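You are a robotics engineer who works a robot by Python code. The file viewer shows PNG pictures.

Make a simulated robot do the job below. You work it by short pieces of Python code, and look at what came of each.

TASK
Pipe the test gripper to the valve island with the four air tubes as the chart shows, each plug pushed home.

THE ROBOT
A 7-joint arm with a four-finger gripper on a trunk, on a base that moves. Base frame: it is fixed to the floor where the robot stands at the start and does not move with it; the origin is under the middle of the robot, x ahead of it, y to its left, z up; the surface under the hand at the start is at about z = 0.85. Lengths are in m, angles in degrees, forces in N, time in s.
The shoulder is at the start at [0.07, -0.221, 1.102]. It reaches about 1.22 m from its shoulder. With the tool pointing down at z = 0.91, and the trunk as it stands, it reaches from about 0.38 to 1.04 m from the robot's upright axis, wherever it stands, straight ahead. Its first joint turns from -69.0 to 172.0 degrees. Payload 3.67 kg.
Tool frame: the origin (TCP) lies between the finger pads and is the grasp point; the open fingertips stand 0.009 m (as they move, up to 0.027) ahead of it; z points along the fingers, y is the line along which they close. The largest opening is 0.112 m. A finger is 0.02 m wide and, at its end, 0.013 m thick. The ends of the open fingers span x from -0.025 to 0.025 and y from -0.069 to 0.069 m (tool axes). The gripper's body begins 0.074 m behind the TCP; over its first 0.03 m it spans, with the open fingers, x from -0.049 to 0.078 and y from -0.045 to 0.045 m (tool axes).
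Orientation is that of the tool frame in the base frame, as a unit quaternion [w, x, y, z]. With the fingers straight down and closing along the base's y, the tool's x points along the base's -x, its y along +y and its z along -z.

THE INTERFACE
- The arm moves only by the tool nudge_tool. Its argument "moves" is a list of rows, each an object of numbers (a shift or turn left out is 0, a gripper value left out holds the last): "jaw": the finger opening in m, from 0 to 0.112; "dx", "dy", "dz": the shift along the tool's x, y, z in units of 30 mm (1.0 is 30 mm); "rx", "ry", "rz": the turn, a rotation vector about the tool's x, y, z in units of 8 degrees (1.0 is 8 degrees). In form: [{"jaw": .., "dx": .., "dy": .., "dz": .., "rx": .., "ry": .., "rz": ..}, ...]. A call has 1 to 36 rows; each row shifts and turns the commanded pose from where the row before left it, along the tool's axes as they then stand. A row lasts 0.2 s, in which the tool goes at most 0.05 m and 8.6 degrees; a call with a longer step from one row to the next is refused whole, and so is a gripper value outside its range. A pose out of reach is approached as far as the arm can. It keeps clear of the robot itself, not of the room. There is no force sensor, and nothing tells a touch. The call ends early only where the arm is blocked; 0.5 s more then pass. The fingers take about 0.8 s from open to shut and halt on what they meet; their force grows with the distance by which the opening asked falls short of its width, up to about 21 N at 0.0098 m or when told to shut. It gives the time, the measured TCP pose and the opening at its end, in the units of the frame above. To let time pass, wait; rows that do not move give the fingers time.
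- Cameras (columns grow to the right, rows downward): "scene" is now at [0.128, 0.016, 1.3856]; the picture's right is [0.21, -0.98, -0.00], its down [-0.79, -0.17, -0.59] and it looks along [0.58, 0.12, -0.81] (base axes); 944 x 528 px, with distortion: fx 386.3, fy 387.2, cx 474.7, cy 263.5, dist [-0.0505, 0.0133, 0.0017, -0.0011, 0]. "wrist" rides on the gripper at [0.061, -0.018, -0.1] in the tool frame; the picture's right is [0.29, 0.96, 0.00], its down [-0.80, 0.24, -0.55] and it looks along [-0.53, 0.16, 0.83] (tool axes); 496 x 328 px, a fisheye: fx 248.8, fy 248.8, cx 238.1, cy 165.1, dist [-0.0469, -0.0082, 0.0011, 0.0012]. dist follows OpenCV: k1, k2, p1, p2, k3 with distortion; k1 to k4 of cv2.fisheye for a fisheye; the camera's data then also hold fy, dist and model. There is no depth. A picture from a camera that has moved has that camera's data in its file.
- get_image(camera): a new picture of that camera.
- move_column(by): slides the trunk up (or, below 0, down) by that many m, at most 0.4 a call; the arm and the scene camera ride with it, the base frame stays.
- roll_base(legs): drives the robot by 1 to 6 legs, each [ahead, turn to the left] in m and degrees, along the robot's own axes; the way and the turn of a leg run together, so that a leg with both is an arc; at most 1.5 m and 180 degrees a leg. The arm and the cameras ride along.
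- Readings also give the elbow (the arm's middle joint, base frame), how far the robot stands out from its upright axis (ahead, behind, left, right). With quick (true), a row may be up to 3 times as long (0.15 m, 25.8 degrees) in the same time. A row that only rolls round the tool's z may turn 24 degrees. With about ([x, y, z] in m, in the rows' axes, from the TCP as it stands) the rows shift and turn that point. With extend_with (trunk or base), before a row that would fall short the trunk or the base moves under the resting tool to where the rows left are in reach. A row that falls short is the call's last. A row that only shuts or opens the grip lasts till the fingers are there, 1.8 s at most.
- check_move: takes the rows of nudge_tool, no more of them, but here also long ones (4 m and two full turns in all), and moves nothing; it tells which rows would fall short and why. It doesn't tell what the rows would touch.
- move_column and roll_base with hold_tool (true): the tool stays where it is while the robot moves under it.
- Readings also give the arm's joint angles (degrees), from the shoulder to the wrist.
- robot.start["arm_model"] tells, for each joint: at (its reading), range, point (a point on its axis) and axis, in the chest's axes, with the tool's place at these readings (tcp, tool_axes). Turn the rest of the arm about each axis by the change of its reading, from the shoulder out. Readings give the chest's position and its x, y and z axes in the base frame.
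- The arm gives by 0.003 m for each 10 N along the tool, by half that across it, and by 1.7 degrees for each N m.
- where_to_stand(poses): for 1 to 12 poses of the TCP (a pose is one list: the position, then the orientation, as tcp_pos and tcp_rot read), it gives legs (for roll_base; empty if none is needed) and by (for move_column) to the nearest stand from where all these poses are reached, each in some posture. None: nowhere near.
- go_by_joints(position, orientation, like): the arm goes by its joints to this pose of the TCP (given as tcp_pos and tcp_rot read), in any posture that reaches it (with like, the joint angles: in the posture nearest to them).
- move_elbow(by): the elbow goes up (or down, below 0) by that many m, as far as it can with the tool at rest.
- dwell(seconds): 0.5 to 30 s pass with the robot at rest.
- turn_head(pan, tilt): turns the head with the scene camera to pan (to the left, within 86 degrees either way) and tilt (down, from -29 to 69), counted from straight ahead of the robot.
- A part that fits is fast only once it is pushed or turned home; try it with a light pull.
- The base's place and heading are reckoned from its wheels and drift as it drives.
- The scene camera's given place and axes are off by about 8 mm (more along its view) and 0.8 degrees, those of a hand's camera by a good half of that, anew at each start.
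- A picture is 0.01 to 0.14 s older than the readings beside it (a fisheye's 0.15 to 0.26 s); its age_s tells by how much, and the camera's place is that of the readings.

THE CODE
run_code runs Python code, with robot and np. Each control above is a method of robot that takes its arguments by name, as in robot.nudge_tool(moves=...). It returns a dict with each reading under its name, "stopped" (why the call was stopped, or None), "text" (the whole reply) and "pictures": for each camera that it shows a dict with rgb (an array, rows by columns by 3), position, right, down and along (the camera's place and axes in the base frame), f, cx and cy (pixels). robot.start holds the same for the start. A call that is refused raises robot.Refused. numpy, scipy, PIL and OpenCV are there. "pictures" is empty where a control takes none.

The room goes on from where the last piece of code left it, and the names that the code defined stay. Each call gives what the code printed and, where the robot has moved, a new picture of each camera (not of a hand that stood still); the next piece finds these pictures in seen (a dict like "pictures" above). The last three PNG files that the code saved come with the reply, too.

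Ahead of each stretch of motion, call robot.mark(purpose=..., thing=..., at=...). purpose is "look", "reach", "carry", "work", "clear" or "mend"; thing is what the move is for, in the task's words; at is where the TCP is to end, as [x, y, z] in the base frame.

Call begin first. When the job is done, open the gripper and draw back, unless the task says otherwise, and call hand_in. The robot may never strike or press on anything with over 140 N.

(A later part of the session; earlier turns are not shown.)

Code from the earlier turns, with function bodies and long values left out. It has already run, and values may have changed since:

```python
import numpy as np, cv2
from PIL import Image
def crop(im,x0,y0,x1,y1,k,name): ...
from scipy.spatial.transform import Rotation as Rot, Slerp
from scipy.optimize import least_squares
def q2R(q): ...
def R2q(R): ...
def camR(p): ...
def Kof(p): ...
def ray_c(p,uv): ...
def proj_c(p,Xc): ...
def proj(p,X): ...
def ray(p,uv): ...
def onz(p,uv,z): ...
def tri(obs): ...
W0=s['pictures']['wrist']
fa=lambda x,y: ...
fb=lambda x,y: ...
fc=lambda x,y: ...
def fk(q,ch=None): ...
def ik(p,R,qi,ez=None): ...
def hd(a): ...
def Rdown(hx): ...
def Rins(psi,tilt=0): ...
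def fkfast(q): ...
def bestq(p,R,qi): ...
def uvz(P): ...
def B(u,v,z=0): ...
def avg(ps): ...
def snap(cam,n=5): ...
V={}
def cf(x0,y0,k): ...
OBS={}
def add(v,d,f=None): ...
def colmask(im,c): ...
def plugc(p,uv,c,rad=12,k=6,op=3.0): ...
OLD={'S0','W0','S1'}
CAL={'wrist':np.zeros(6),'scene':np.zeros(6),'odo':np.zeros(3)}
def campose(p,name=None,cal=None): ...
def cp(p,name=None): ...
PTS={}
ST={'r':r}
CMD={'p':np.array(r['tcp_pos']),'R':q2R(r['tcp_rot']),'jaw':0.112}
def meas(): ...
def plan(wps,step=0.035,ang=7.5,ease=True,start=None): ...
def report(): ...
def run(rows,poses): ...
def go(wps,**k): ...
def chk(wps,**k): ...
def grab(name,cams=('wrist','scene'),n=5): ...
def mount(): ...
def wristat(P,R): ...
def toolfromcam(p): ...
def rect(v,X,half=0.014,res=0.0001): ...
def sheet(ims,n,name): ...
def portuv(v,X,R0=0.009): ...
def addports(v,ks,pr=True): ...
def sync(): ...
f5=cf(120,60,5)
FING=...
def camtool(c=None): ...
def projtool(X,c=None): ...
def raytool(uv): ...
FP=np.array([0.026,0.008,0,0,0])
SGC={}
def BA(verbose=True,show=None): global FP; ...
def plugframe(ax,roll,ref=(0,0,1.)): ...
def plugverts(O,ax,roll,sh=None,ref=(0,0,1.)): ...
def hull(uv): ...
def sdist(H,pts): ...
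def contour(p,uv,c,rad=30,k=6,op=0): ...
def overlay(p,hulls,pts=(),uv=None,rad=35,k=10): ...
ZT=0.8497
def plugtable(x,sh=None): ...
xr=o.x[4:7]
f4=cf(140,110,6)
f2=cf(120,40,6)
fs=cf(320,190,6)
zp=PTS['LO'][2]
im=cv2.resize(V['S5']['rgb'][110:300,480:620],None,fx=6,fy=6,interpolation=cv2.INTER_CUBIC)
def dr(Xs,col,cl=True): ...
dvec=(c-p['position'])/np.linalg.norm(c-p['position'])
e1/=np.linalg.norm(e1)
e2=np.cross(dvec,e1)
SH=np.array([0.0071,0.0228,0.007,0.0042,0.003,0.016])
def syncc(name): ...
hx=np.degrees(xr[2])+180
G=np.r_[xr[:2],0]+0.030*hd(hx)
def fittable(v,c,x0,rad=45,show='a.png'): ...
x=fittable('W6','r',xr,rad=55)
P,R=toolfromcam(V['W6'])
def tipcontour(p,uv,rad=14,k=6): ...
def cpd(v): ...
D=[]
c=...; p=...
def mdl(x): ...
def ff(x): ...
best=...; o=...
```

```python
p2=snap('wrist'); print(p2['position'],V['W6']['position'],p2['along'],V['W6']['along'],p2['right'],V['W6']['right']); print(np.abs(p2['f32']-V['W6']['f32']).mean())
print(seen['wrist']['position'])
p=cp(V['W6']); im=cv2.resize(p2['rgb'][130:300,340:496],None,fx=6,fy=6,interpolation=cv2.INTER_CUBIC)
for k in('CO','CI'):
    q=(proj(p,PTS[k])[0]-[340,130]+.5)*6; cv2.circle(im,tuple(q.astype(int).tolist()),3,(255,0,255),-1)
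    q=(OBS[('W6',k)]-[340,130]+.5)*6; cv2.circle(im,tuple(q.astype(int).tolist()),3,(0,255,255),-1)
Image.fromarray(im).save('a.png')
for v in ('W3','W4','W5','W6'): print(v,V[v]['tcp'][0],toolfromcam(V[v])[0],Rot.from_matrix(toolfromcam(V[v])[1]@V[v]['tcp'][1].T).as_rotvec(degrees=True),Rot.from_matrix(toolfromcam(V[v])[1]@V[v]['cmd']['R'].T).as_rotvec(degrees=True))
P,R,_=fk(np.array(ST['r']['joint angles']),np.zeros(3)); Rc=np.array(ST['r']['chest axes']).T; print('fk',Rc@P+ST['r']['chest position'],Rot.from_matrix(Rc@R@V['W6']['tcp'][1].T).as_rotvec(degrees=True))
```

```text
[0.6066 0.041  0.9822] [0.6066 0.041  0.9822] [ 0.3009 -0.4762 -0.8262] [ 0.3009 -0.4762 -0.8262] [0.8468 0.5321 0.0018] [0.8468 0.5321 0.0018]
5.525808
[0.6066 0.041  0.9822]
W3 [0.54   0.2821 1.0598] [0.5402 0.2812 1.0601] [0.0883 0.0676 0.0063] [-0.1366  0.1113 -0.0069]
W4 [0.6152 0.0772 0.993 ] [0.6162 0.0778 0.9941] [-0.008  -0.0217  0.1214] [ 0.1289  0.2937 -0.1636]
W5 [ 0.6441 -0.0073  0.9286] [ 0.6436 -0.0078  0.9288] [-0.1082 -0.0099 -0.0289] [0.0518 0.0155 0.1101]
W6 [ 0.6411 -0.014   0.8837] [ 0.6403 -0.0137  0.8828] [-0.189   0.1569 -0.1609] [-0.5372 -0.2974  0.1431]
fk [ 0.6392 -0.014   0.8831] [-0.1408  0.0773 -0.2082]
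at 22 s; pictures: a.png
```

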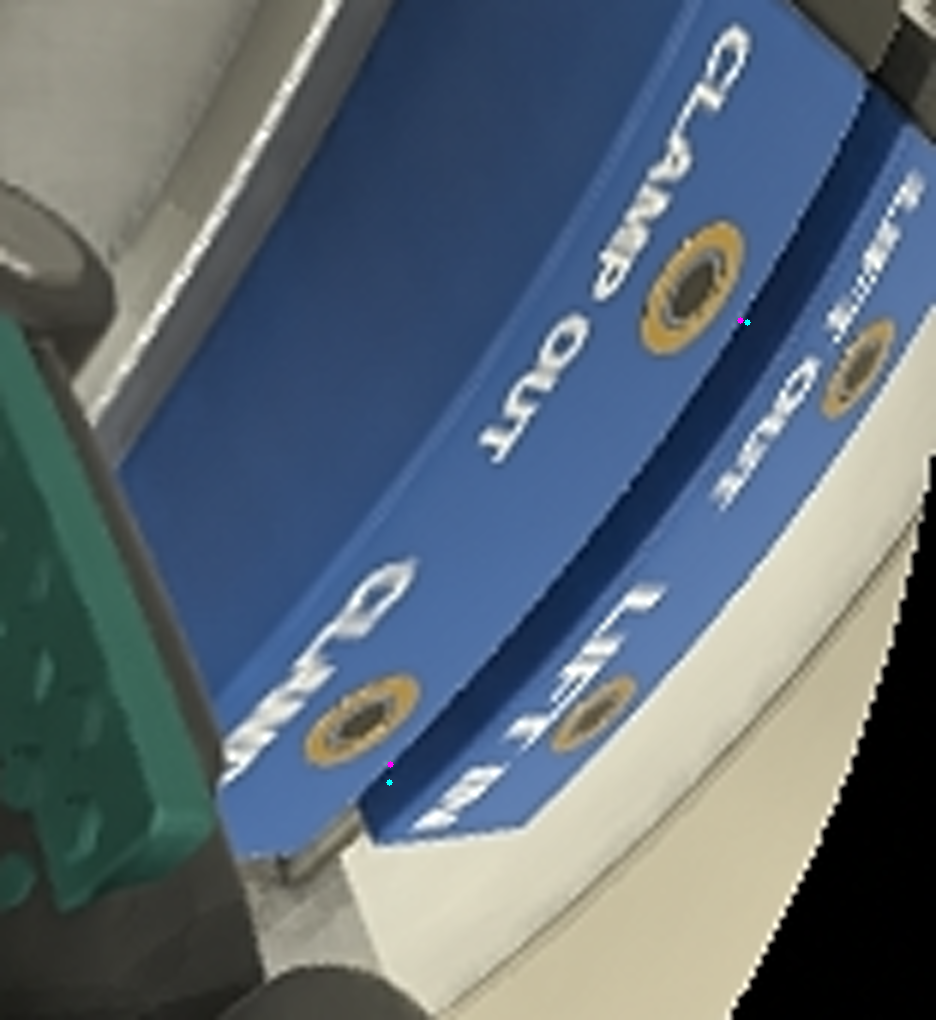

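```python
ST['r']=robot.dwell(seconds=0.5); report()
p3=snap('wrist'); print(p3['position'],p3['along'],p3['age_s'],np.abs(p3['f32']-p2['f32']).mean())
p=cp(p3); im=cv2.resize(p3['rgb'][130:300,340:496],None,fx=6,fy=6,interpolation=cv2.INTER_CUBIC)
for k in('CO','CI','LO','LI'):
    q=(proj(p,PTS[k])[0]-[340,130]+.5)*6; cv2.circle(im,tuple(q.astype(int).tolist()),3,(255,0,255),-1)
Image.fromarray(im).save('a.png')
```

```text
t 22.8 stopped None tcp [ 0.6401 -0.013   0.8827] uvz [ 0.6048 -0.2102  0.8827] err mm [ 0.7 -0.8 -1.3] rot err [-0.35 -0.46  0.3 ] open 0.0338
  q [126.0, 46.8, 42.0, 108.2, 107.5, 64.9, -56.6] elbow uvz [ 0.2059 -0.3998  1.2971] chest [-0.0835, 0.2564, 1.1009]
[0.6057 0.042  0.9828] [ 0.3009 -0.4746 -0.8272] 0.226 9.589716
at 23 s; pictures: scene, wrist, a.png
```

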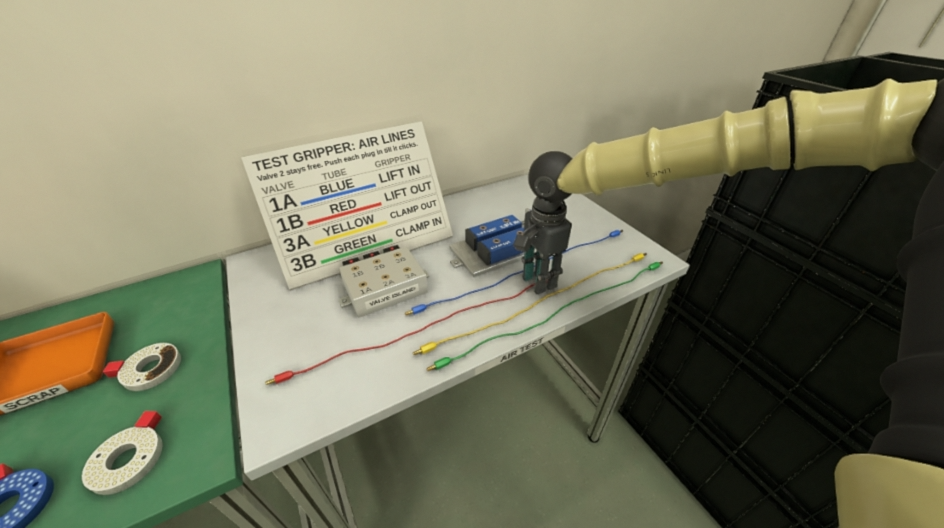

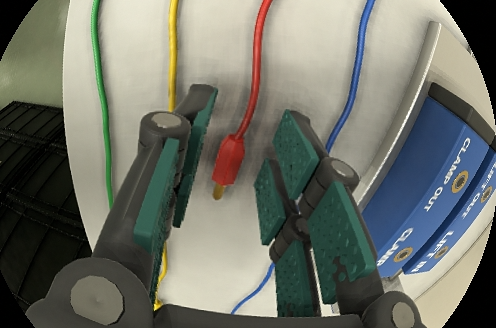

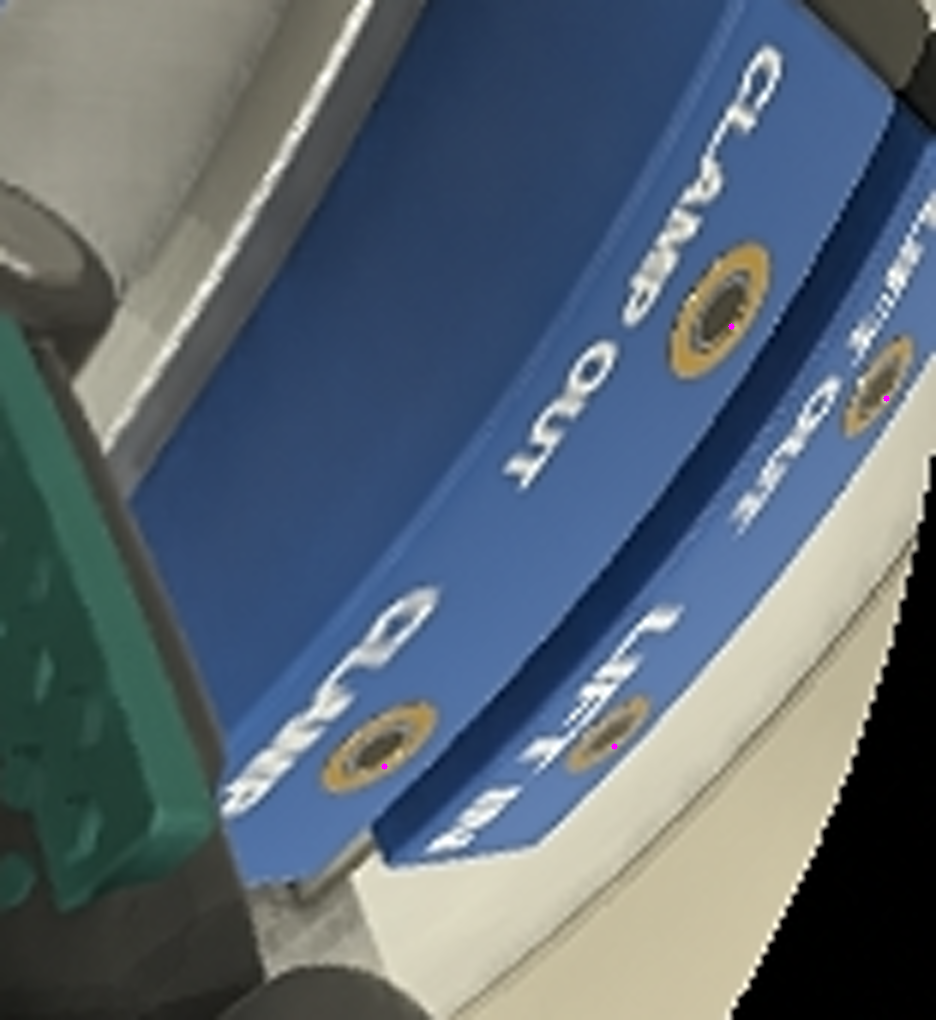

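```python
def grab(name,cams=('wrist','scene'),n=5,wait=True):
    if wait: ST['r']=robot.dwell(seconds=0.5)
    for c in cams:
        p=snap(c,n); p['tcp']=meas(); p['cmd']=dict(CMD); p['open']=ST['r']['opening']; V[c[0].upper()+name]=p
for k in list(OBS):
    if k[0]=='W6': del OBS[k]
grab('6',wait=False)
def lagvec(P0,h0,P1,h1,v):
    d=np.array(P1)-P0; L=np.linalg.norm(d); w=np.array([0,0,np.radians(h1-h0)])/L; P,R=toolfromcam(V[v])
    return -np.r_[d/L+np.cross(w,V[v]['position']-P),w]
LAG={'W3':lagvec(np.array([0.4529,0.3089,1.1821]),181.6,B(0.6,0.1,1.06),158,'W3'),'W4':lagvec(B(0.6,0.1,1.06),158,B(0.61,-0.12,0.995),133,'W4'),'W5':lagvec(B(0.608,-0.20,0.945),111,B(0.608,-0.206,0.925),108,'W5')}
LAM=np.full(3,0.004)
def BA(verbose=True,show=None):
    global FP,LAM
    names=sorted({k for v,k in OBS if sum(1 for vv,kk in OBS if kk==k)>=2}); views=sorted({v for v,k in OBS})
    X0=np.array([PTS[k] if k in PTS else tri([(cp(V[v],v),OBS[(v,kk)]) for v,kk in OBS if kk==k])[0] for k in names])
    per={v:[k for k in names if (v,k) in OBS] for v in views}; ix={k:i for i,k in enumerate(names)}
    sg=lambda v,k:SGC.get((v,k),1.5 if k[0]=='t' or v=='S1' else 0.7 if k[0] in 'rgby' else 0.5 if k[0]=='L' and k[1] in '123' else 0.25)
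    nv=len(views); n0=23; LG=np.zeros((nv,6,3))
    for i,v in enumerate(LAG): LG[views.index(v),:,i]=LAG[v]
    OB={v:np.array([OBS[(v,k)] for k in per[v]]) for v in views}; SG={v:np.array([sg(v,k) for k in per[v]])[:,None] for v in views}; IX={v:[ix[k] for k in per[v]] for v in views}
    RC={v:camR(V[v]) for v in views}
    def unpack(x): return {'wrist':x[:6],'scene':x[6:12],'odo':x[12:15]},x[15:20],x[20:23],x[n0:n0+6*nv].reshape(-1,6),x[n0+6*nv:].reshape(-1,3)
    def f(x,det=False):
        cal,fp,lam,dv,X=unpack(x); r=[cal['wrist']/([.003,.003,.006]+[.006]*3),cal['scene']/([.006,.006,.01]+[.01]*3),cal['odo']/[.01,.01,.02],(dv/([.0005]*3+[.0012]*3)).ravel(),(lam-.004)/.003]; D={}
        dv=dv+LG@lam
        for j,v in enumerate(views):
            if not per[v]: continue
            c=cal[V[v]['cam']]; pos=V[v]['position']+RC[v]@c[:3]; R=RC[v]@cv2.Rodrigues(c[3:6])[0]
            if v in OLD: o=cal['odo']; Rz=cv2.Rodrigues(np.array([0,0,o[2]]))[0]; pos=Rz@pos+[o[0],o[1],0]; R=Rz@R
            pos=pos+dv[j,:3]; R=cv2.Rodrigues(dv[j,3:])[0]@R
            e=proj_c(V[v],(X[IX[v]]-pos)@R)-OB[v]; D[v]=e; r.append((e/SG[v]).ravel())
        for grp,sd in ((['1A','2A','3A','1B','2B','3B'],.0002),(['LO','LI','CO','CI'],.0002),([k for k in names if k[0] in 'rgby'],.0007),([k for k in names if k[0]=='t'],.001)):
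            z=X[[ix[k] for k in grp],2]; r.append((z-z.mean())/sd)
        r.append([(X[ix['tFL'],2]-X[ix['rL'],2]+0.0065)/.002])
        for i,(v,(op,L)) in enumerate(FING.items()):
            r.append(((projtool([[xx+np.sign(xx)*(fp[3] if abs(xx)>.01 else fp[4]),sy*(op/2+fp[2]),fp[i]] for sy,xx,uv in L],cal['wrist'])-np.array([uv for _,_,uv in L]))/0.7).ravel())
        r.append([(fp[1]-0.008)/.003,fp[2]/.0005,fp[3]/.0005,fp[4]/.0005])
        return D if det else np.concatenate(r)
    x0=np.r_[CAL['wrist'],CAL['scene'],CAL['odo'],FP,LAM,np.zeros(6*nv),X0.ravel()]
    o=least_squares(f,x0,loss='soft_l1',f_scale=2,x_scale=0.001,ftol=1e-6); cal,FP,LAM,dv,X=unpack(o.x); CAL.update(cal); PTS.update({k:X[ix[k]].copy() for k in names})
    sd=np.sqrt(np.diag(np.linalg.inv(o.jac.T@o.jac))); globals()['DV']=dict(zip(views,dv+LG@LAM))
    if verbose:
        print('wrist',cal['wrist'],sd[:6],'in tool',camtool()[0]);print('scene',cal['scene'],sd[6:12]);print('odo',cal['odo'],'finger',FP,'lag',LAM,sd[20:23])
        for k in names:
            if show is None or k in show: print(k,PTS[k],uvz(PTS[k])[0],sd[n0+6*nv:].reshape(-1,3)[ix[k]])
        for v,e in f(o.x,True).items(): print(v,'rms',np.sqrt((e**2).mean()).round(2),[(k,ee.round(1)) for k,ee in zip(per[v],e) if np.abs(ee).max()>0.9],DV[v])
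f6=cf(340,130,6)
for k,uv in {'CO':(719,311),'CI':(380,748),'LO':(879,386),'LI':(608,735)}.items():
    X=onz(cp(V['W6']),f6(*uv),PTS[k][2])[0]; OBS[('W6',k)]=portuv('W6',X,0.003)[0]; print(k,OBS[('W6',k)],f6(*uv))
BA(show=['LO','LI','CO','CI','rR','tFL','1A','1B'])
D=[]
for v,uvb,uvt,ytop in [('W5',(222,130),(212.5,157),110),('W6',(229,160),(217.5,192),135)]:
    p=cpd(v); c=contour(p,uvb,'r',rad=35); c=c[c[:,1]>ytop]; t=tipcontour(p,uvt); t=t[np.linalg.norm(t-uvt,axis=1)<8]; t=t[t[:,1]>uvt[1]-4]; D.append((p,c,t))
best=None
for roll in (0.01,0.3,0.52,0.8):
    o=least_squares(ff,np.r_[xr[:2],0.856,xr[2],roll,SH],loss='cauchy',f_scale=0.5,x_scale=np.r_[[.001]*3,.05,.2,[.001]*6],diff_step=1e-4); print(o.cost,o.x)
    if best is None or o.cost<best.cost: best=o
sheet([overlay(p,[hull(proj(p,q)) for q in mdl(best.x)],np.vstack([c,t])[::2],rad=42,k=9) for p,c,t in D],2,'a.png')
```

```text
CO [459.7993 181.7132] (459.4166666666667, 181.41666666666666)
CI [402.6268 254.5744] (402.9166666666667, 254.25)
LO [486.0408 194.2106] (486.08333333333337, 193.91666666666669)
LI [441.3313 251.9552] (440.9166666666667, 252.08333333333331)
wrist [-0.0016 -0.0044  0.0093 -0.0035  0.0068 -0.0025] [0.0003 0.0014 0.0021 0.0016 0.0021 0.0015] in tool [ 0.0587 -0.0189 -0.0899]
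scene [ 0.0002 -0.0095  0.0044  0.0091  0.0075  0.0054] [0.002  0.0027 0.0021 0.0028 0.0026 0.0015]
odo [-0.0001 -0.0064 -0.0005] finger [ 0.024   0.0066  0.0003 -0.0004  0.0003] lag [ 0.0001 -0.0008 -0.0006] [0.0007 0.0006 0.0007]
1A [0.6579 0.3465 0.9011] [0.7327 0.1262 0.9011] [0.0009 0.0007 0.0026]
1B [0.711  0.3637 0.9011] [0.7886 0.1262 0.9011] [0.0011 0.0008 0.0026]
CI [ 0.7668 -0.0044  0.9015] [ 0.7279 -0.2412  0.9015] [0.0009 0.0007 0.0026]
CO [0.7472 0.0564 0.9015] [ 0.728  -0.1772  0.9015] [0.0008 0.0006 0.0026]
LI [0.8238 0.0143 0.9016] [ 0.7879 -0.241   0.9016] [0.0011 0.0008 0.0026]
LO [0.8045 0.075  0.9016] [ 0.7883 -0.1773  0.9016] [0.0011 0.0007 0.0026]
rR [ 0.6432 -0.027   0.8577] [ 0.6034 -0.2245  0.8577] [0.0014 0.001  0.0028]
tFL [0.3485 0.5102 0.8504] [0.4891 0.3775 0.8504] [0.0021 0.0024 0.0033]
S0 rms 0.39 [('tFL', array([-1.2,  2.1]))] [-0.0001  0.      0.0001  0.0004  0.0001  0.0002]
S1 rms 1.05 [('1B', array([-1.2, -1.6])), ('2A', array([1.4, 1.6])), ('2B', array([0.8, 0.9])), ('tFL', array([ 1. , -1.2]))] [ 0.0001 -0.0001  0.0001 -0.0001 -0.0007 -0.0007]
S2 rms 0.29 [('tFL', array([ 0.8, -0.9])), ('tFR', array([-0. ,  1.2]))] [ 0.0003  0.     -0.0001  0.0003 -0.0003  0.0002]
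W0 rms 0.18 [] [-0.      0.0001  0.     -0.0001 -0.0001  0.0003]
W2 rms 0.11 [] [-0.      0.0007  0.      0.0017 -0.0001  0.0008]
W3 rms 0.07 [] [-0.0002 -0.0001  0.     -0.0002  0.0003  0.0002]
W4 rms 0.06 [] [-0.0002 -0.0008 -0.0002 -0.0002  0.0006 -0.0017]
W5 rms 0.08 [] [-0.     -0.     -0.0009  0.      0.0004 -0.0013]
W6 rms 0.12 [] [ 0.0005 -0.0004  0.0003 -0.0003 -0.0002 -0.0003]
14.423365126095412 [ 0.6473 -0.042   0.8536 -1.2976  0.4807  0.0074  0.0227  0.007   0.0042  0.003   0.0158]
14.423307775027428 [ 0.6473 -0.042   0.8536 -1.2976  0.4806  0.0074  0.0227  0.007   0.0042  0.003   0.0158]
13.82558784623343 [ 0.6473 -0.042   0.8535 -1.2964  0.5406  0.0076  0.0224  0.0073  0.004   0.003   0.0159]
13.825609356232574 [ 0.6473 -0.042   0.8535 -1.2964  0.5406  0.0076  0.0224  0.0073  0.004   0.003   0.0159]
at 23 s; pictures: a.png
```

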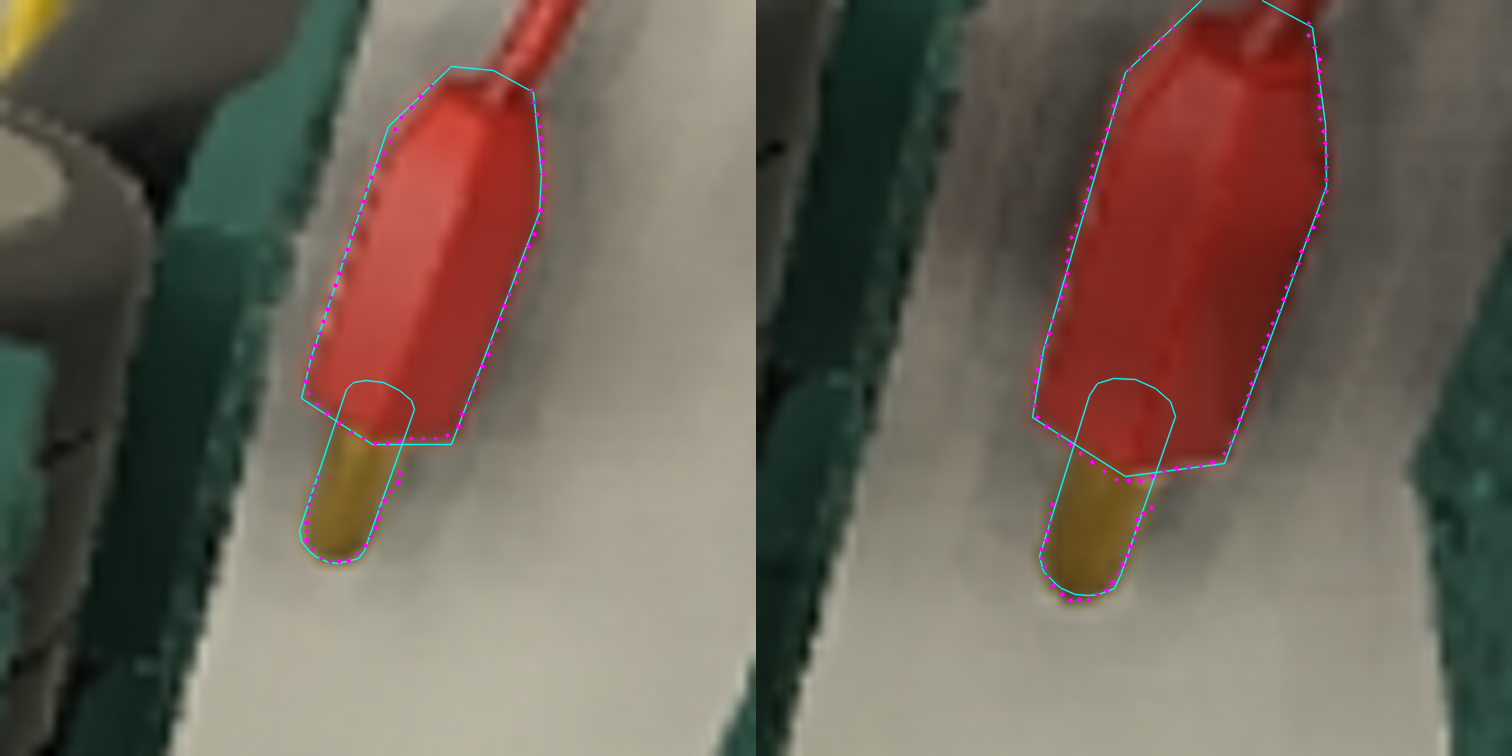

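```python
SH=np.array([0.0075,0.0225,0.0072,0.004,0.003,0.016]); xb=best.x.copy()
syncc('6'); print(CMD['p'])
hx=np.degrees(xb[3])+180; G=np.r_[xb[:2],0]+0.030*hd(hx)
def jaw(j,n=1):
    return run([{'jaw':float(j)}]*n,[(CMD['p'],CMD['R'],j)]*n)
go([(G+[0,0,0.8737],Rdown(hx))],step=0.006,ease=False)
jaw(0.0); grab('7')
crop(V['W7']['rgb'],150,80,330,260,6,'a.png'); crop(V['S7']['rgb'],500,220,600,310,9,'b.png'); print(toolfromcam(V['W7'])[0])
```

```text
[ 0.6398 -0.0127  0.883 ]
t 23.6 stopped None tcp [ 0.6398 -0.0134  0.8776] uvz [ 0.6043 -0.2105  0.8776] err mm [ 0.7 -0.3  3.9] rot err [-0.   -0.   -0.28] open 0.0334
  q [125.3, 47.0, 42.0, 107.9, 107.8, 64.5, -57.1] elbow uvz [ 0.2094 -0.4018  1.2958] chest [-0.0839, 0.2567, 1.1011]
t 24.4 stopped None tcp [ 0.6398 -0.0136  0.8771] uvz [ 0.6043 -0.2106  0.8771] err mm [ 0.7 -0.5  3.4] rot err [-0.09  0.07 -0.03] open 0.0149
  q [125.3, 47.0, 42.0, 107.9, 107.7, 64.5, -57.3] elbow uvz [ 0.2094 -0.4018  1.2958] chest [-0.0839, 0.2565, 1.1009]
[ 0.6394 -0.0126  0.8762]
at 25 s; pictures: scene, wrist, a.png, b.png
```

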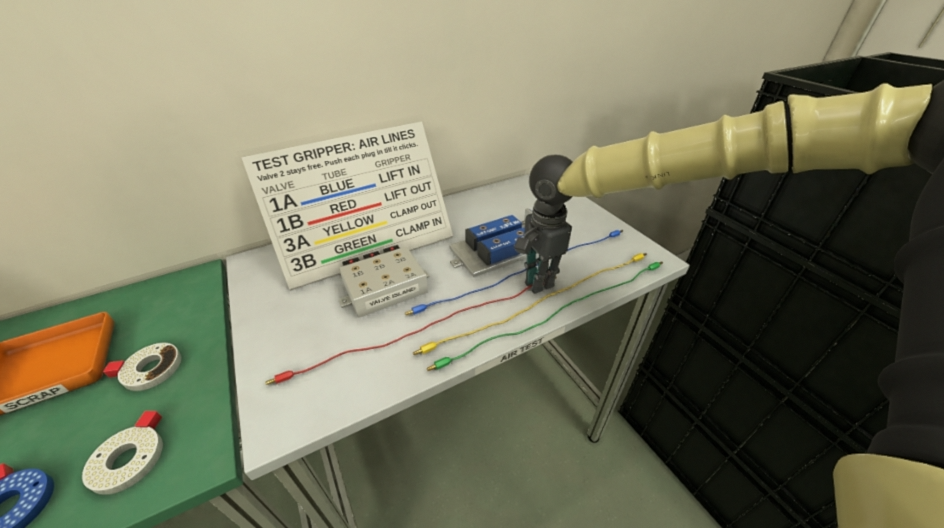

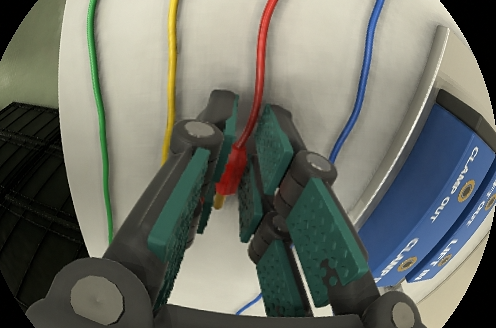

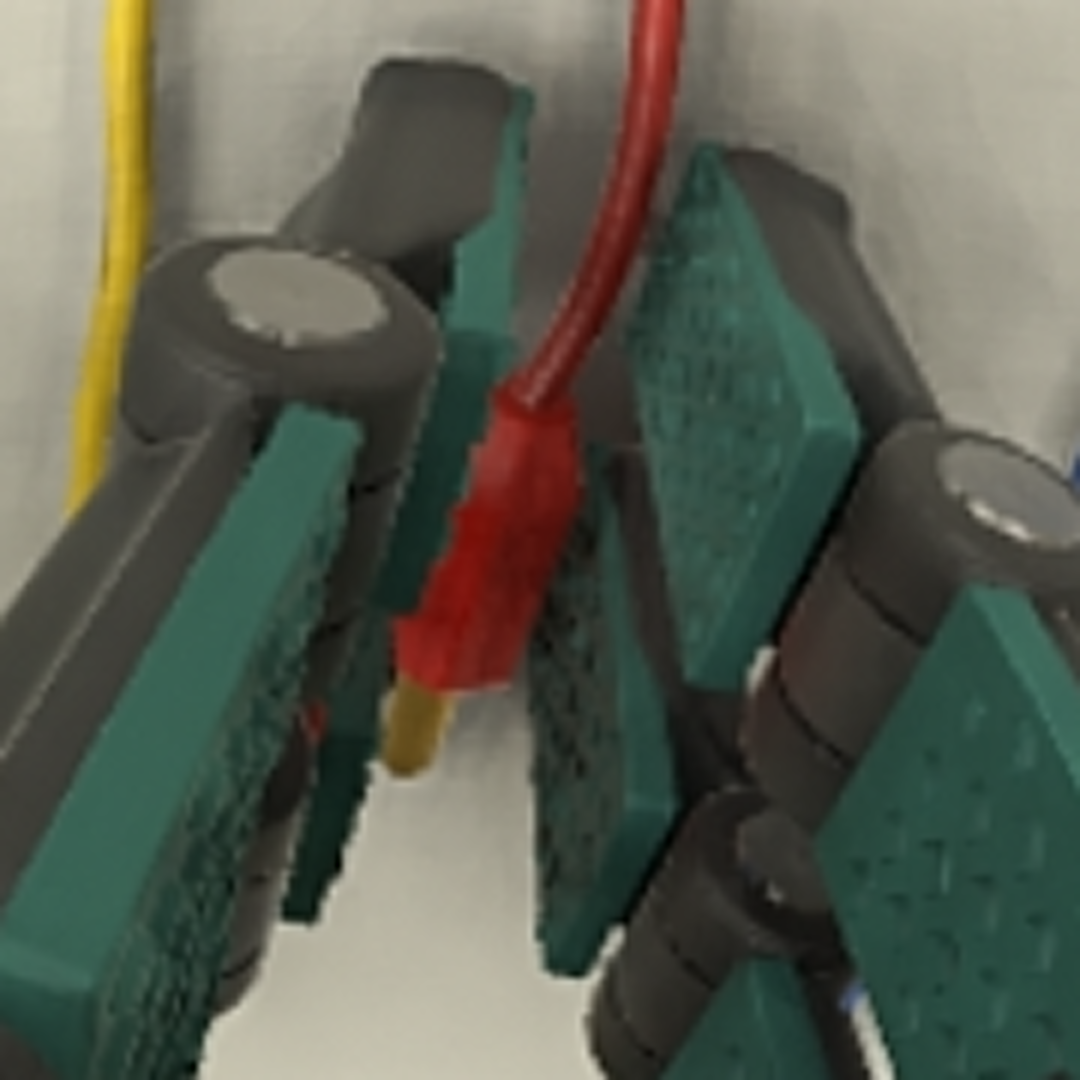

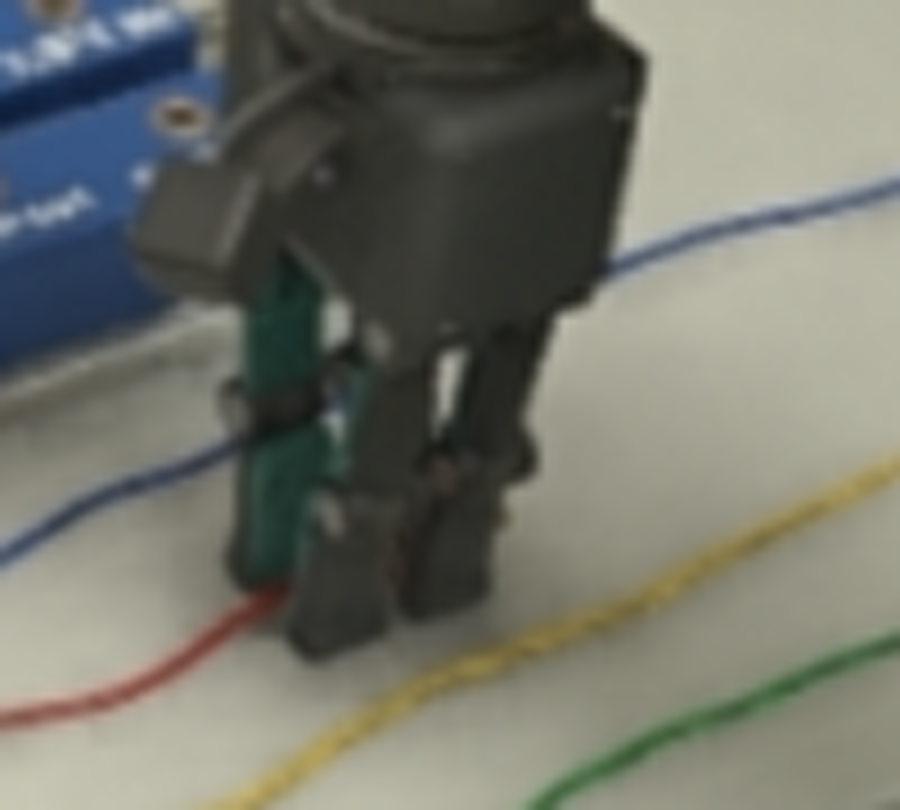

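```python
def slerp(Ra,Rb,f): return Slerp([0,1],Rot.from_matrix([Ra,Rb]))(f).as_matrix()
Ra=CMD['R'];Rb=Rins(18); c=uvz(CMD['p'])[0]
wps=[(B(c[0]+0.003,c[1],0.915),slerp(Ra,Rb,0.03)),(B(0.665,-0.195,0.985),slerp(Ra,Rb,0.5)),(B(0.735,-0.177,0.98),Rb)]
chk(wps)
robot.mark(purpose='carry',thing='red tube, plug to LIFT OUT',at=list(B(0.767,-0.177,0.932)))
go(wps); grab('8')
crop(V['W8']['rgb'],130,80,350,280,6,'a.png'); crop(V['S8']['rgb'],380,150,700,350,4,'b.png'); print(toolfromcam(V['W8'])[0]); report()
```

```text
18 rows every row is in reach
t 29.2 stopped None tcp [0.755  0.0569 0.9804] uvz [ 0.7356 -0.1792  0.9804] err mm [ 1.3 -1.9  0.4] rot err [ 0.31  0.13 -0.1 ] open 0.0149
  q [75.6, 62.6, 92.0, 119.9, -18.1, 41.7, 99.5] elbow uvz [ 0.1272 -0.464   1.0385] chest [-0.0826, 0.2578, 1.104]
[0.7538 0.058  0.9789]
t 29.7 stopped None tcp [0.755  0.057  0.9803] uvz [ 0.7357 -0.1791  0.9803] err mm [ 1.3 -1.8  0.3] rot err [ 0.39  0.14 -0.18] open 0.0149
  q [75.6, 62.6, 92.0, 119.9, -17.9, 41.7, 99.4] elbow uvz [ 0.1308 -0.4637  1.0373] chest [-0.0827, 0.2578, 1.104]
at 30 s; pictures: scene, wrist, a.png, b.png
```

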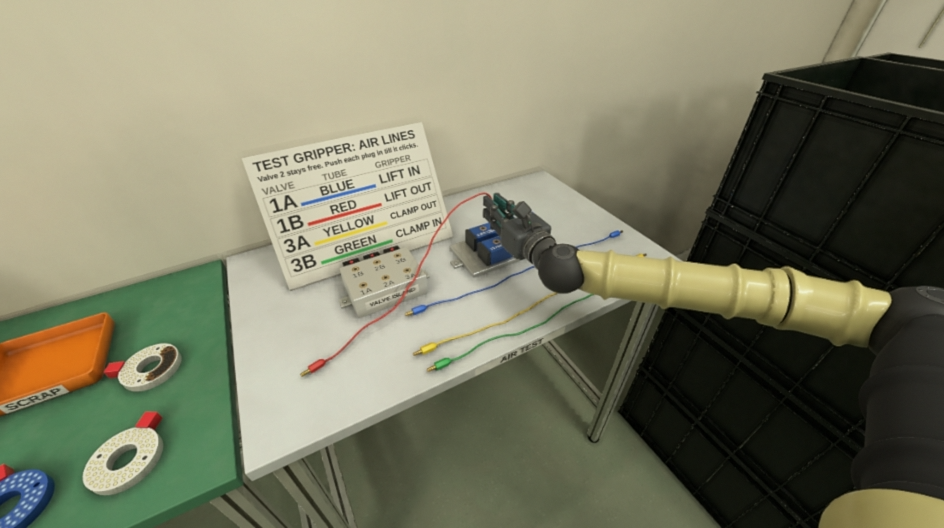

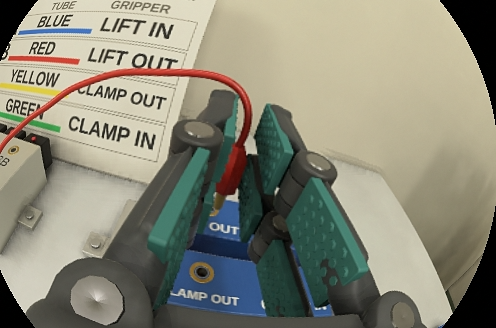

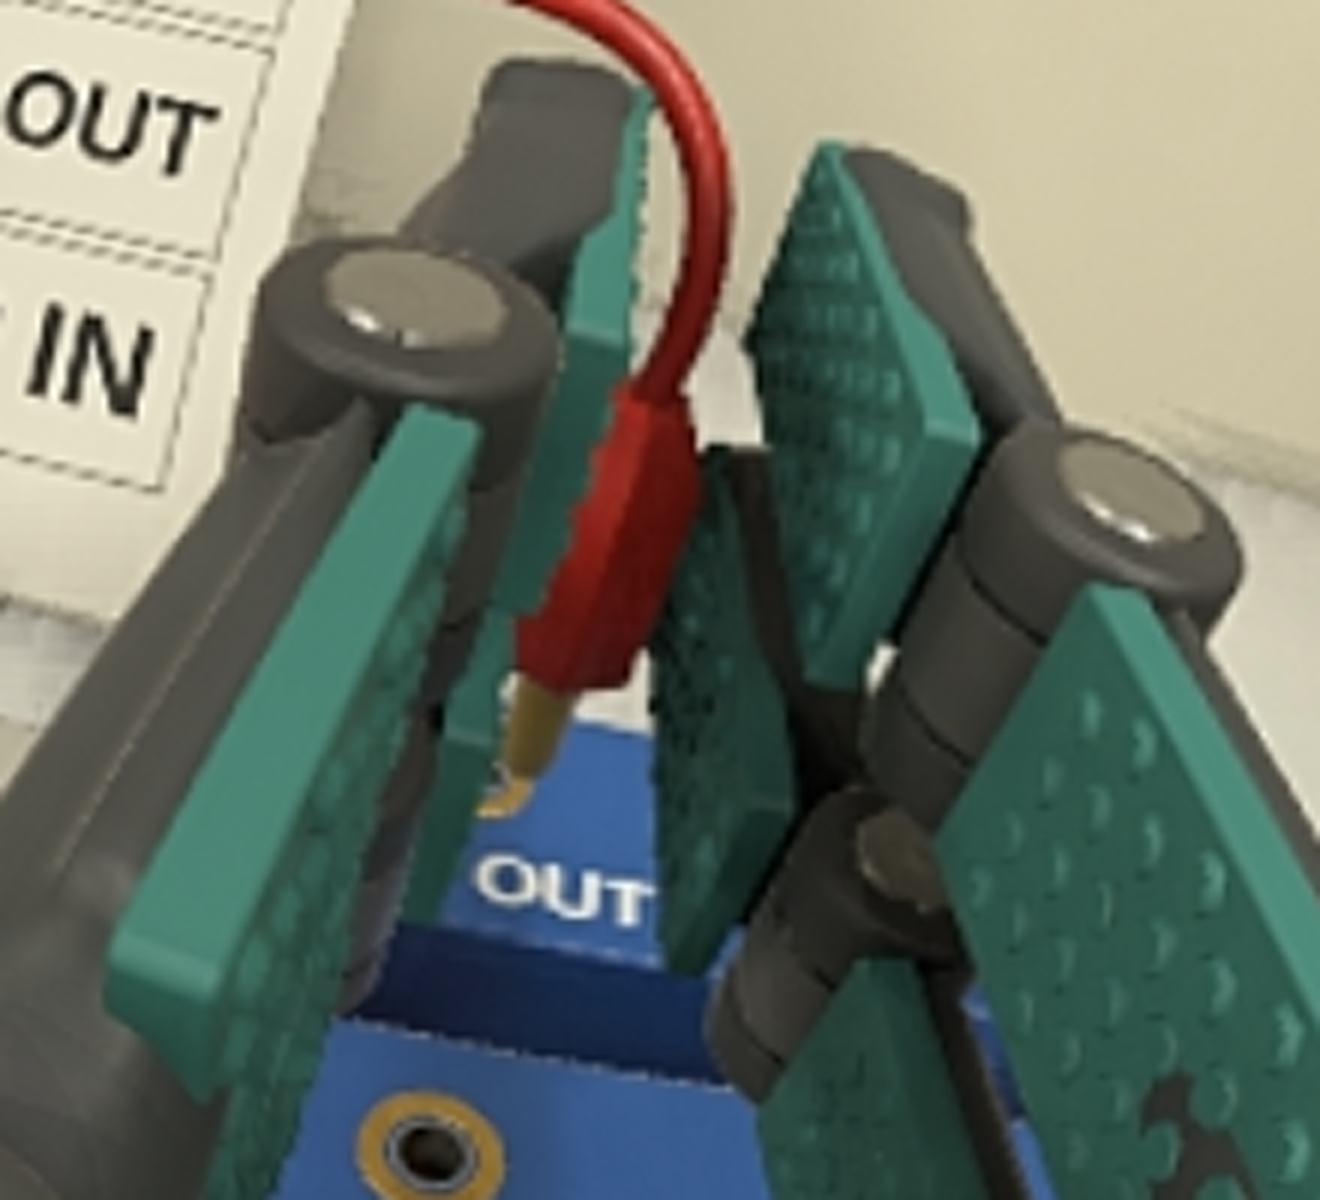

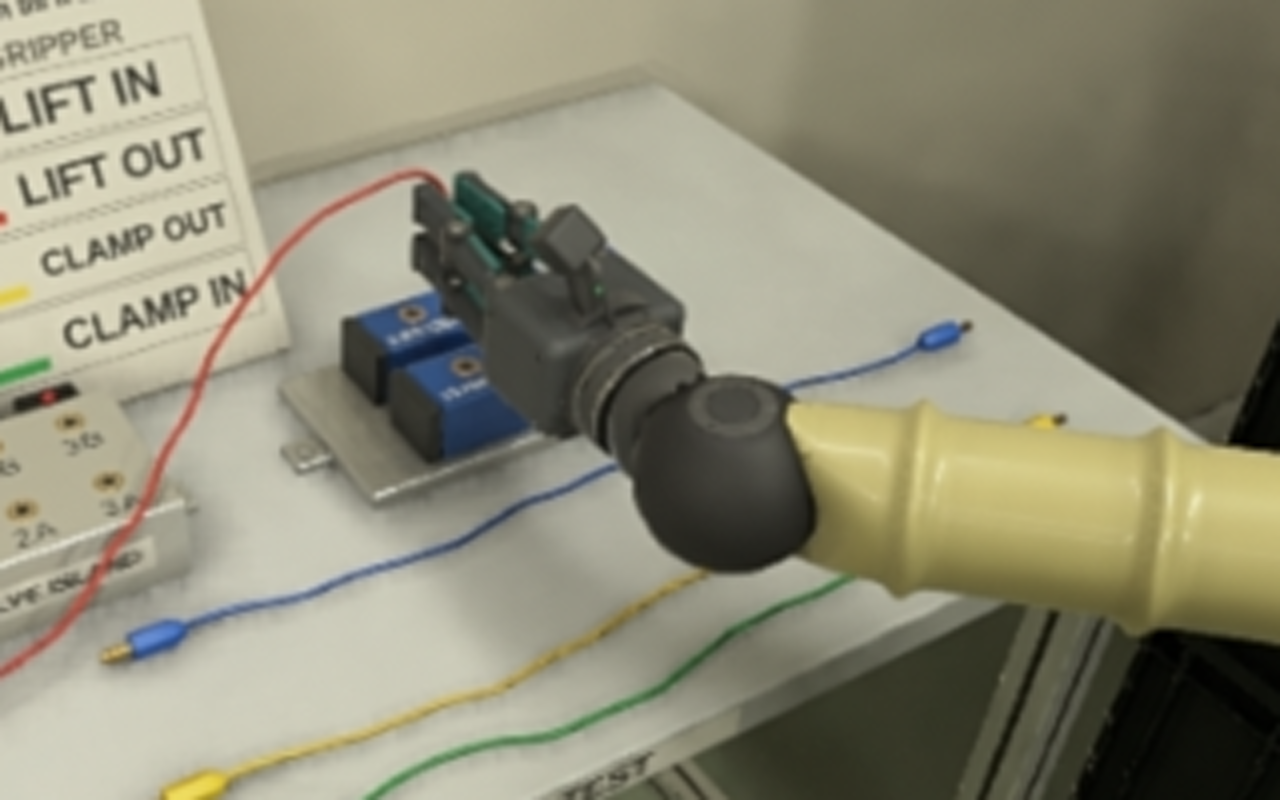

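```python
addports('W8',['CO','3B']); addports('S8',['LO','CO','1A','1B','2A','2B','3B'],False)
BA(show=['LO','LI','CO','CI','rR','tFL','1A','1B'])
def toolcam():
    t,R=camtool(); q=dict(W0); q.update(position=t,right=R[:,0],down=R[:,1],along=R[:,2]); return q
def handplug(x):  # shoulder xyz in tool, lean toward z, lean toward y, roll
    return plugverts(x[:3],[-1,x[4],x[3]],x[5],ref=(0,0,1.))
f8=cf(130,80,6)
print('tip',[ (lambda t,d:t+d[0]*(z-t[2])/d[0][2])(*raytool(f8(522,757))) for z in (0.018,0.021,0.024)])
print('top',[ (lambda t,d:t+d[0]*(z-t[2])/d[0][2])(*raytool(f8(652,395))) for z in (0.018,0.021,0.024)])
tc=toolcam()
ims=[]
for z,xs in ((0.018,-0.0285),(0.021,-0.030)):
    for roll in (0.01,0.52):
        x=np.array([xs,0,z,0,0,roll]); ims.append(overlay(V['W8'],[hull(proj(tc,q)) for q in handplug(x)],uv=(228,176),rad=42,k=7))
sheet(ims,2,'a.png')
```

```text
W8 CO [201.39 271.89] [-1.3 -0.   0. ] 7.1 
W8 3B [ 12.88 149.55] [-1.  -3.2  0. ] 6.4 
wrist [-0.0015 -0.0048  0.01   -0.0033  0.0061 -0.0025] [0.0003 0.0004 0.0006 0.0016 0.0017 0.0014] in tool [ 0.0587 -0.0187 -0.0891]
scene [-0.0002 -0.0085  0.0051  0.0094  0.0079  0.0054] [0.002  0.0021 0.0011 0.0026 0.0025 0.0014]
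odo [ 0.0001 -0.0063 -0.0006] finger [ 0.0249  0.0074  0.0003 -0.0004  0.0003] lag [ 0.0001 -0.0009 -0.0007] [0.0007 0.0006 0.0007]
1A [0.6582 0.3467 0.8998] [0.7331 0.1263 0.8998] [0.0007 0.0006 0.0008]
1B [0.7114 0.3639 0.8998] [0.7891 0.1262 0.8998] [0.0008 0.0007 0.0008]
CI [ 0.7669 -0.0045  0.9005] [ 0.728  -0.2412  0.9005] [0.0009 0.0005 0.0009]
CO [0.7472 0.0564 0.9006] [ 0.7281 -0.1772  0.9006] [0.0007 0.0004 0.0009]
LI [0.8238 0.0142 0.9006] [ 0.7879 -0.241   0.9006] [0.001  0.0005 0.0009]
LO [0.8045 0.075  0.9006] [ 0.7883 -0.1773  0.9006] [0.0009 0.0005 0.0009]
rR [ 0.6434 -0.0271  0.8566] [ 0.6035 -0.2246  0.8566] [0.0014 0.0009 0.0013]
tFL [0.3486 0.5103 0.8492] [0.4892 0.3776 0.8492] [0.0021 0.0023 0.0023]
S0 rms 0.4 [('tFL', array([-1.3,  2.1]))] [-0.0001 -0.      0.0001  0.0002  0.0001  0.0001]
S1 rms 1.05 [('1B', array([-1.3, -1.6])), ('2A', array([1.3, 1.6])), ('2B', array([0.8, 1. ])), ('tFL', array([ 1. , -1.2]))] [ 0.0001 -0.0001  0.0001 -0.0002 -0.0007 -0.0007]
S2 rms 0.3 [('tFL', array([ 0.9, -0.9])), ('tFR', array([-0. ,  1.2]))] [ 0.0002  0.0001 -0.0001  0.0002 -0.0002  0.0003]
S8 rms 0.06 [] [ 0.0001  0.     -0.      0.0002 -0.0001  0.0001]
W0 rms 0.18 [] [-0.0001  0.0001 -0.     -0.      0.      0.0004]
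W2 rms 0.12 [] [-0.      0.0009  0.      0.002  -0.0002  0.001 ]
W3 rms 0.07 [] [-0.0001  0.     -0.     -0.      0.0003  0.0004]
W4 rms 0.07 [] [ 0.     -0.0009 -0.0004 -0.0003  0.0005 -0.0018]
W5 rms 0.09 [] [-0.     -0.     -0.0009  0.      0.0004 -0.0014]
W6 rms 0.12 [] [ 0.0005 -0.0004  0.0003 -0.0003 -0.0003 -0.0003]
W8 rms 0.07 [] [-0.0002 -0.0003  0.0003  0.0002  0.      0.    ]
tip [array([-0.0411, -0.0007,  0.018 ]), array([-0.0439, -0.0002,  0.021 ]), array([-0.0467,  0.0003,  0.024 ])]
top [array([ 0.0014, -0.0004,  0.018 ]), array([-0.0002,  0.0002,  0.021 ]), array([-0.0018,  0.0007,  0.024 ])]
at 30 s; pictures: a.png
```

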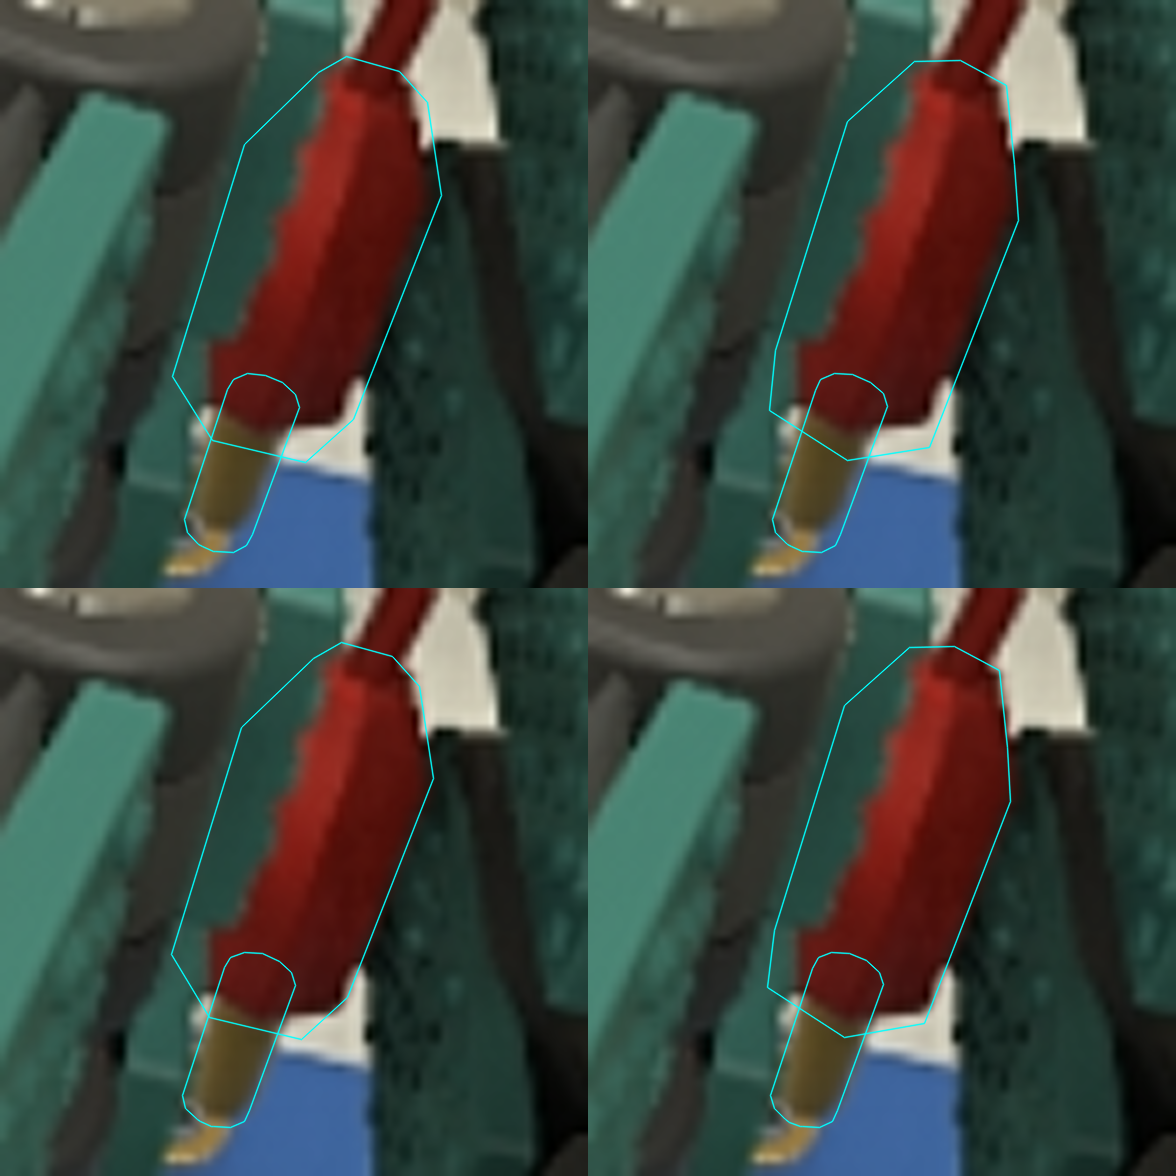

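```python
D=[]
for v,uvb,uvt,ytop in [('W5',(222,130),(212.5,157),110),('W6',(229,160),(217.5,192),135)]:
    p=cpd(v); c=contour(p,uvb,'r',rad=35); c=c[c[:,1]>ytop]; t=tipcontour(p,uvt); t=t[np.linalg.norm(t-uvt,axis=1)<8]; t=t[t[:,1]>uvt[1]-4]; D.append((p,c,t))
o=least_squares(lambda x:np.r_[ff(x),(x[2]-0.8557)/0.0001],xb,loss='cauchy',f_scale=0.5,x_scale=np.r_[[.001]*3,.05,.2,[.001]*6],diff_step=1e-4); print(o.cost,o.x)
ims=[]
for v in('W6','W7','W8'):
    im=V[v]['f32'][125:220,195:265]; im=255*(np.clip(im,0,255)/255)**0.6
    ims.append(cv2.resize(im,None,fx=8,fy=8,interpolation=cv2.INTER_CUBIC))
sheet(ims,3,'a.png')
```

```text
14.932948321637518 [ 0.6472 -0.0419  0.8527 -1.297   0.5394  0.0076  0.0224  0.007   0.0042  0.003   0.0159]
at 30 s; pictures: a.png
```

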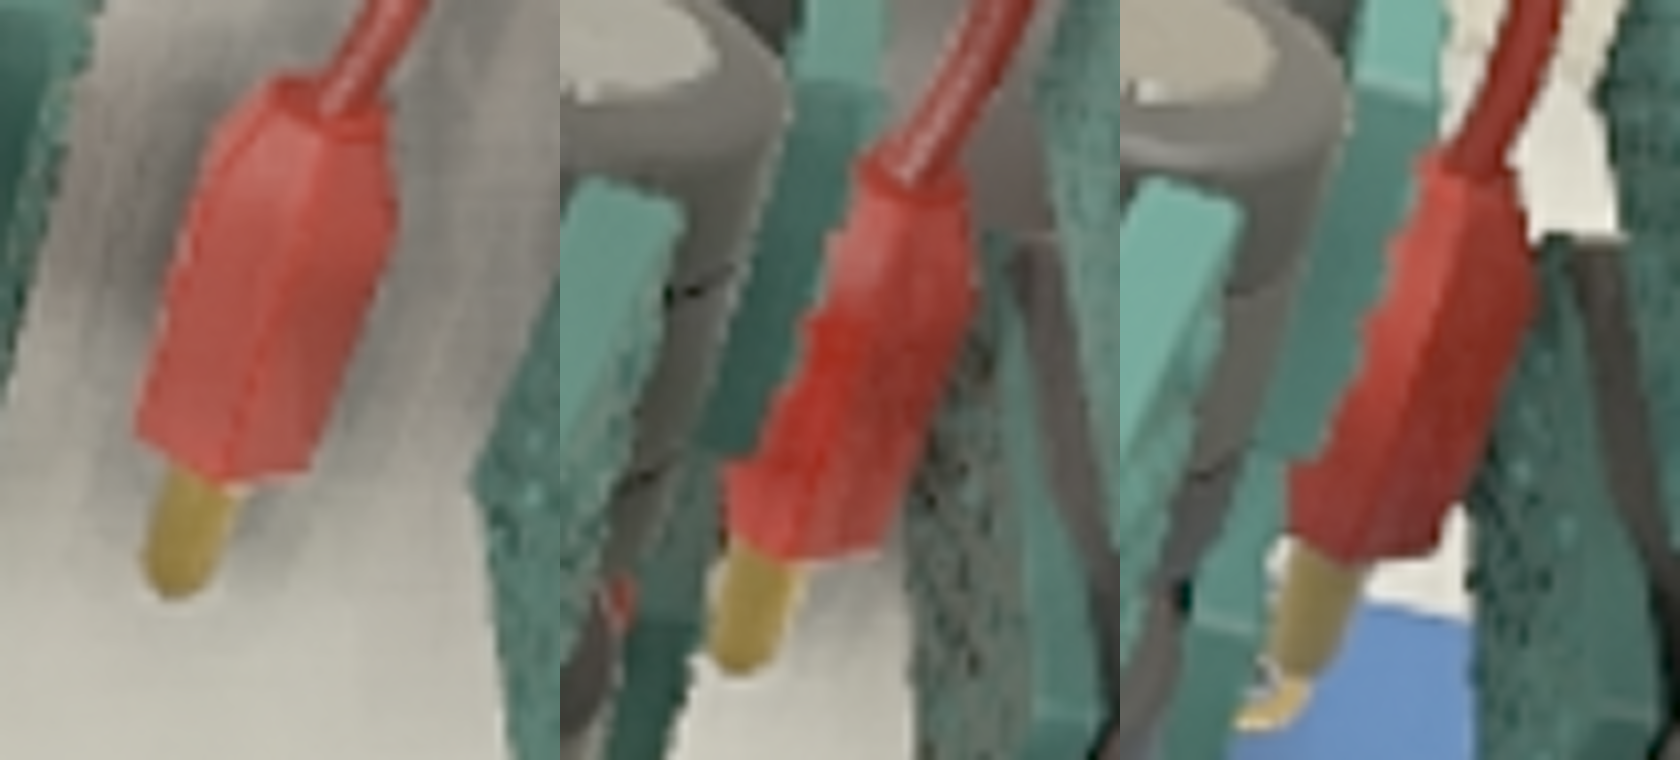

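```python
SH=np.array([0.0073,0.0218,0.0068,0.004,0.0029,0.0158])
HP=np.array([-0.0285,-0.0003,0.020])   # shoulder of the held plug, tool frame
def est(name):
    v='W'+name; P,R=toolfromcam(V[v]); p,R2=V[v]['tcp']; return (P+p)/2,Rot.from_matrix([R,R,R2]).mean().as_matrix()
def tcp_for(port,h,R,hp=None):  # TCP that puts the shoulder h above the port
    return PTS[port]+[0,0,h]-R@(HP if hp is None else hp)
def aim(name,port,k=9,rad=45,out='a.png'):
    v='W'+name; P,R=est(name); p=cp(V[v]); tc=toolcam()
    sh=P+R@HP; d=sh-PTS[port]; print('shoulder-port by readings (u,v,z) mm',(uvz(d)[0]*1000).round(1),'axis lean deg',np.degrees(uvz(R[:,0])[0][:2]).round(2))
    ring=lambda r:np.array([PTS[port]+r*hd(a) for a in range(0,360,15)])
    H=[hull(proj(tc,q)) for q in plugverts(HP,[-1,0,0],0.52)]+[proj(p,ring(0.008)),proj(p,ring(0.0034))]
    a=overlay(V[v],H,uv=(222,195),rad=rad,k=k); b=overlay(V[v],[],uv=(222,195),rad=rad,k=k); sheet([a,255*(b/255.)**0.7],2,out)
CMD['p'],CMD['R']=est('8')
Rb=Rins(18); go([(tcp_for('LO',0.030,Rb)-hd(18)*0.005,Rb),(tcp_for('LO',0.023,Rb),Rb)],step=0.015); grab('9'); aim('9','LO')
crop(V['S9']['rgb'],440,170,600,300,8,'b.png')
```

```text
t 31.1 stopped None tcp [0.7848 0.0671 0.9509] uvz [ 0.7671 -0.1787  0.9509] err mm [-0.8 -1.4 -1.2] rot err [-0.15 -0.11 -0.1 ] open 0.0149
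  q [73.8, 59.2, 91.8, 114.7, -21.7, 40.4, 101.4] elbow uvz [ 0.1579 -0.4506  1.0217] chest [-0.0826, 0.2577, 1.104]
shoulder-port by readings (u,v,z) mm [-0.4 -1.2 22.8] axis lean deg [-0.12  0.3 ]
at 32 s; pictures: scene, wrist, a.png, b.png
```

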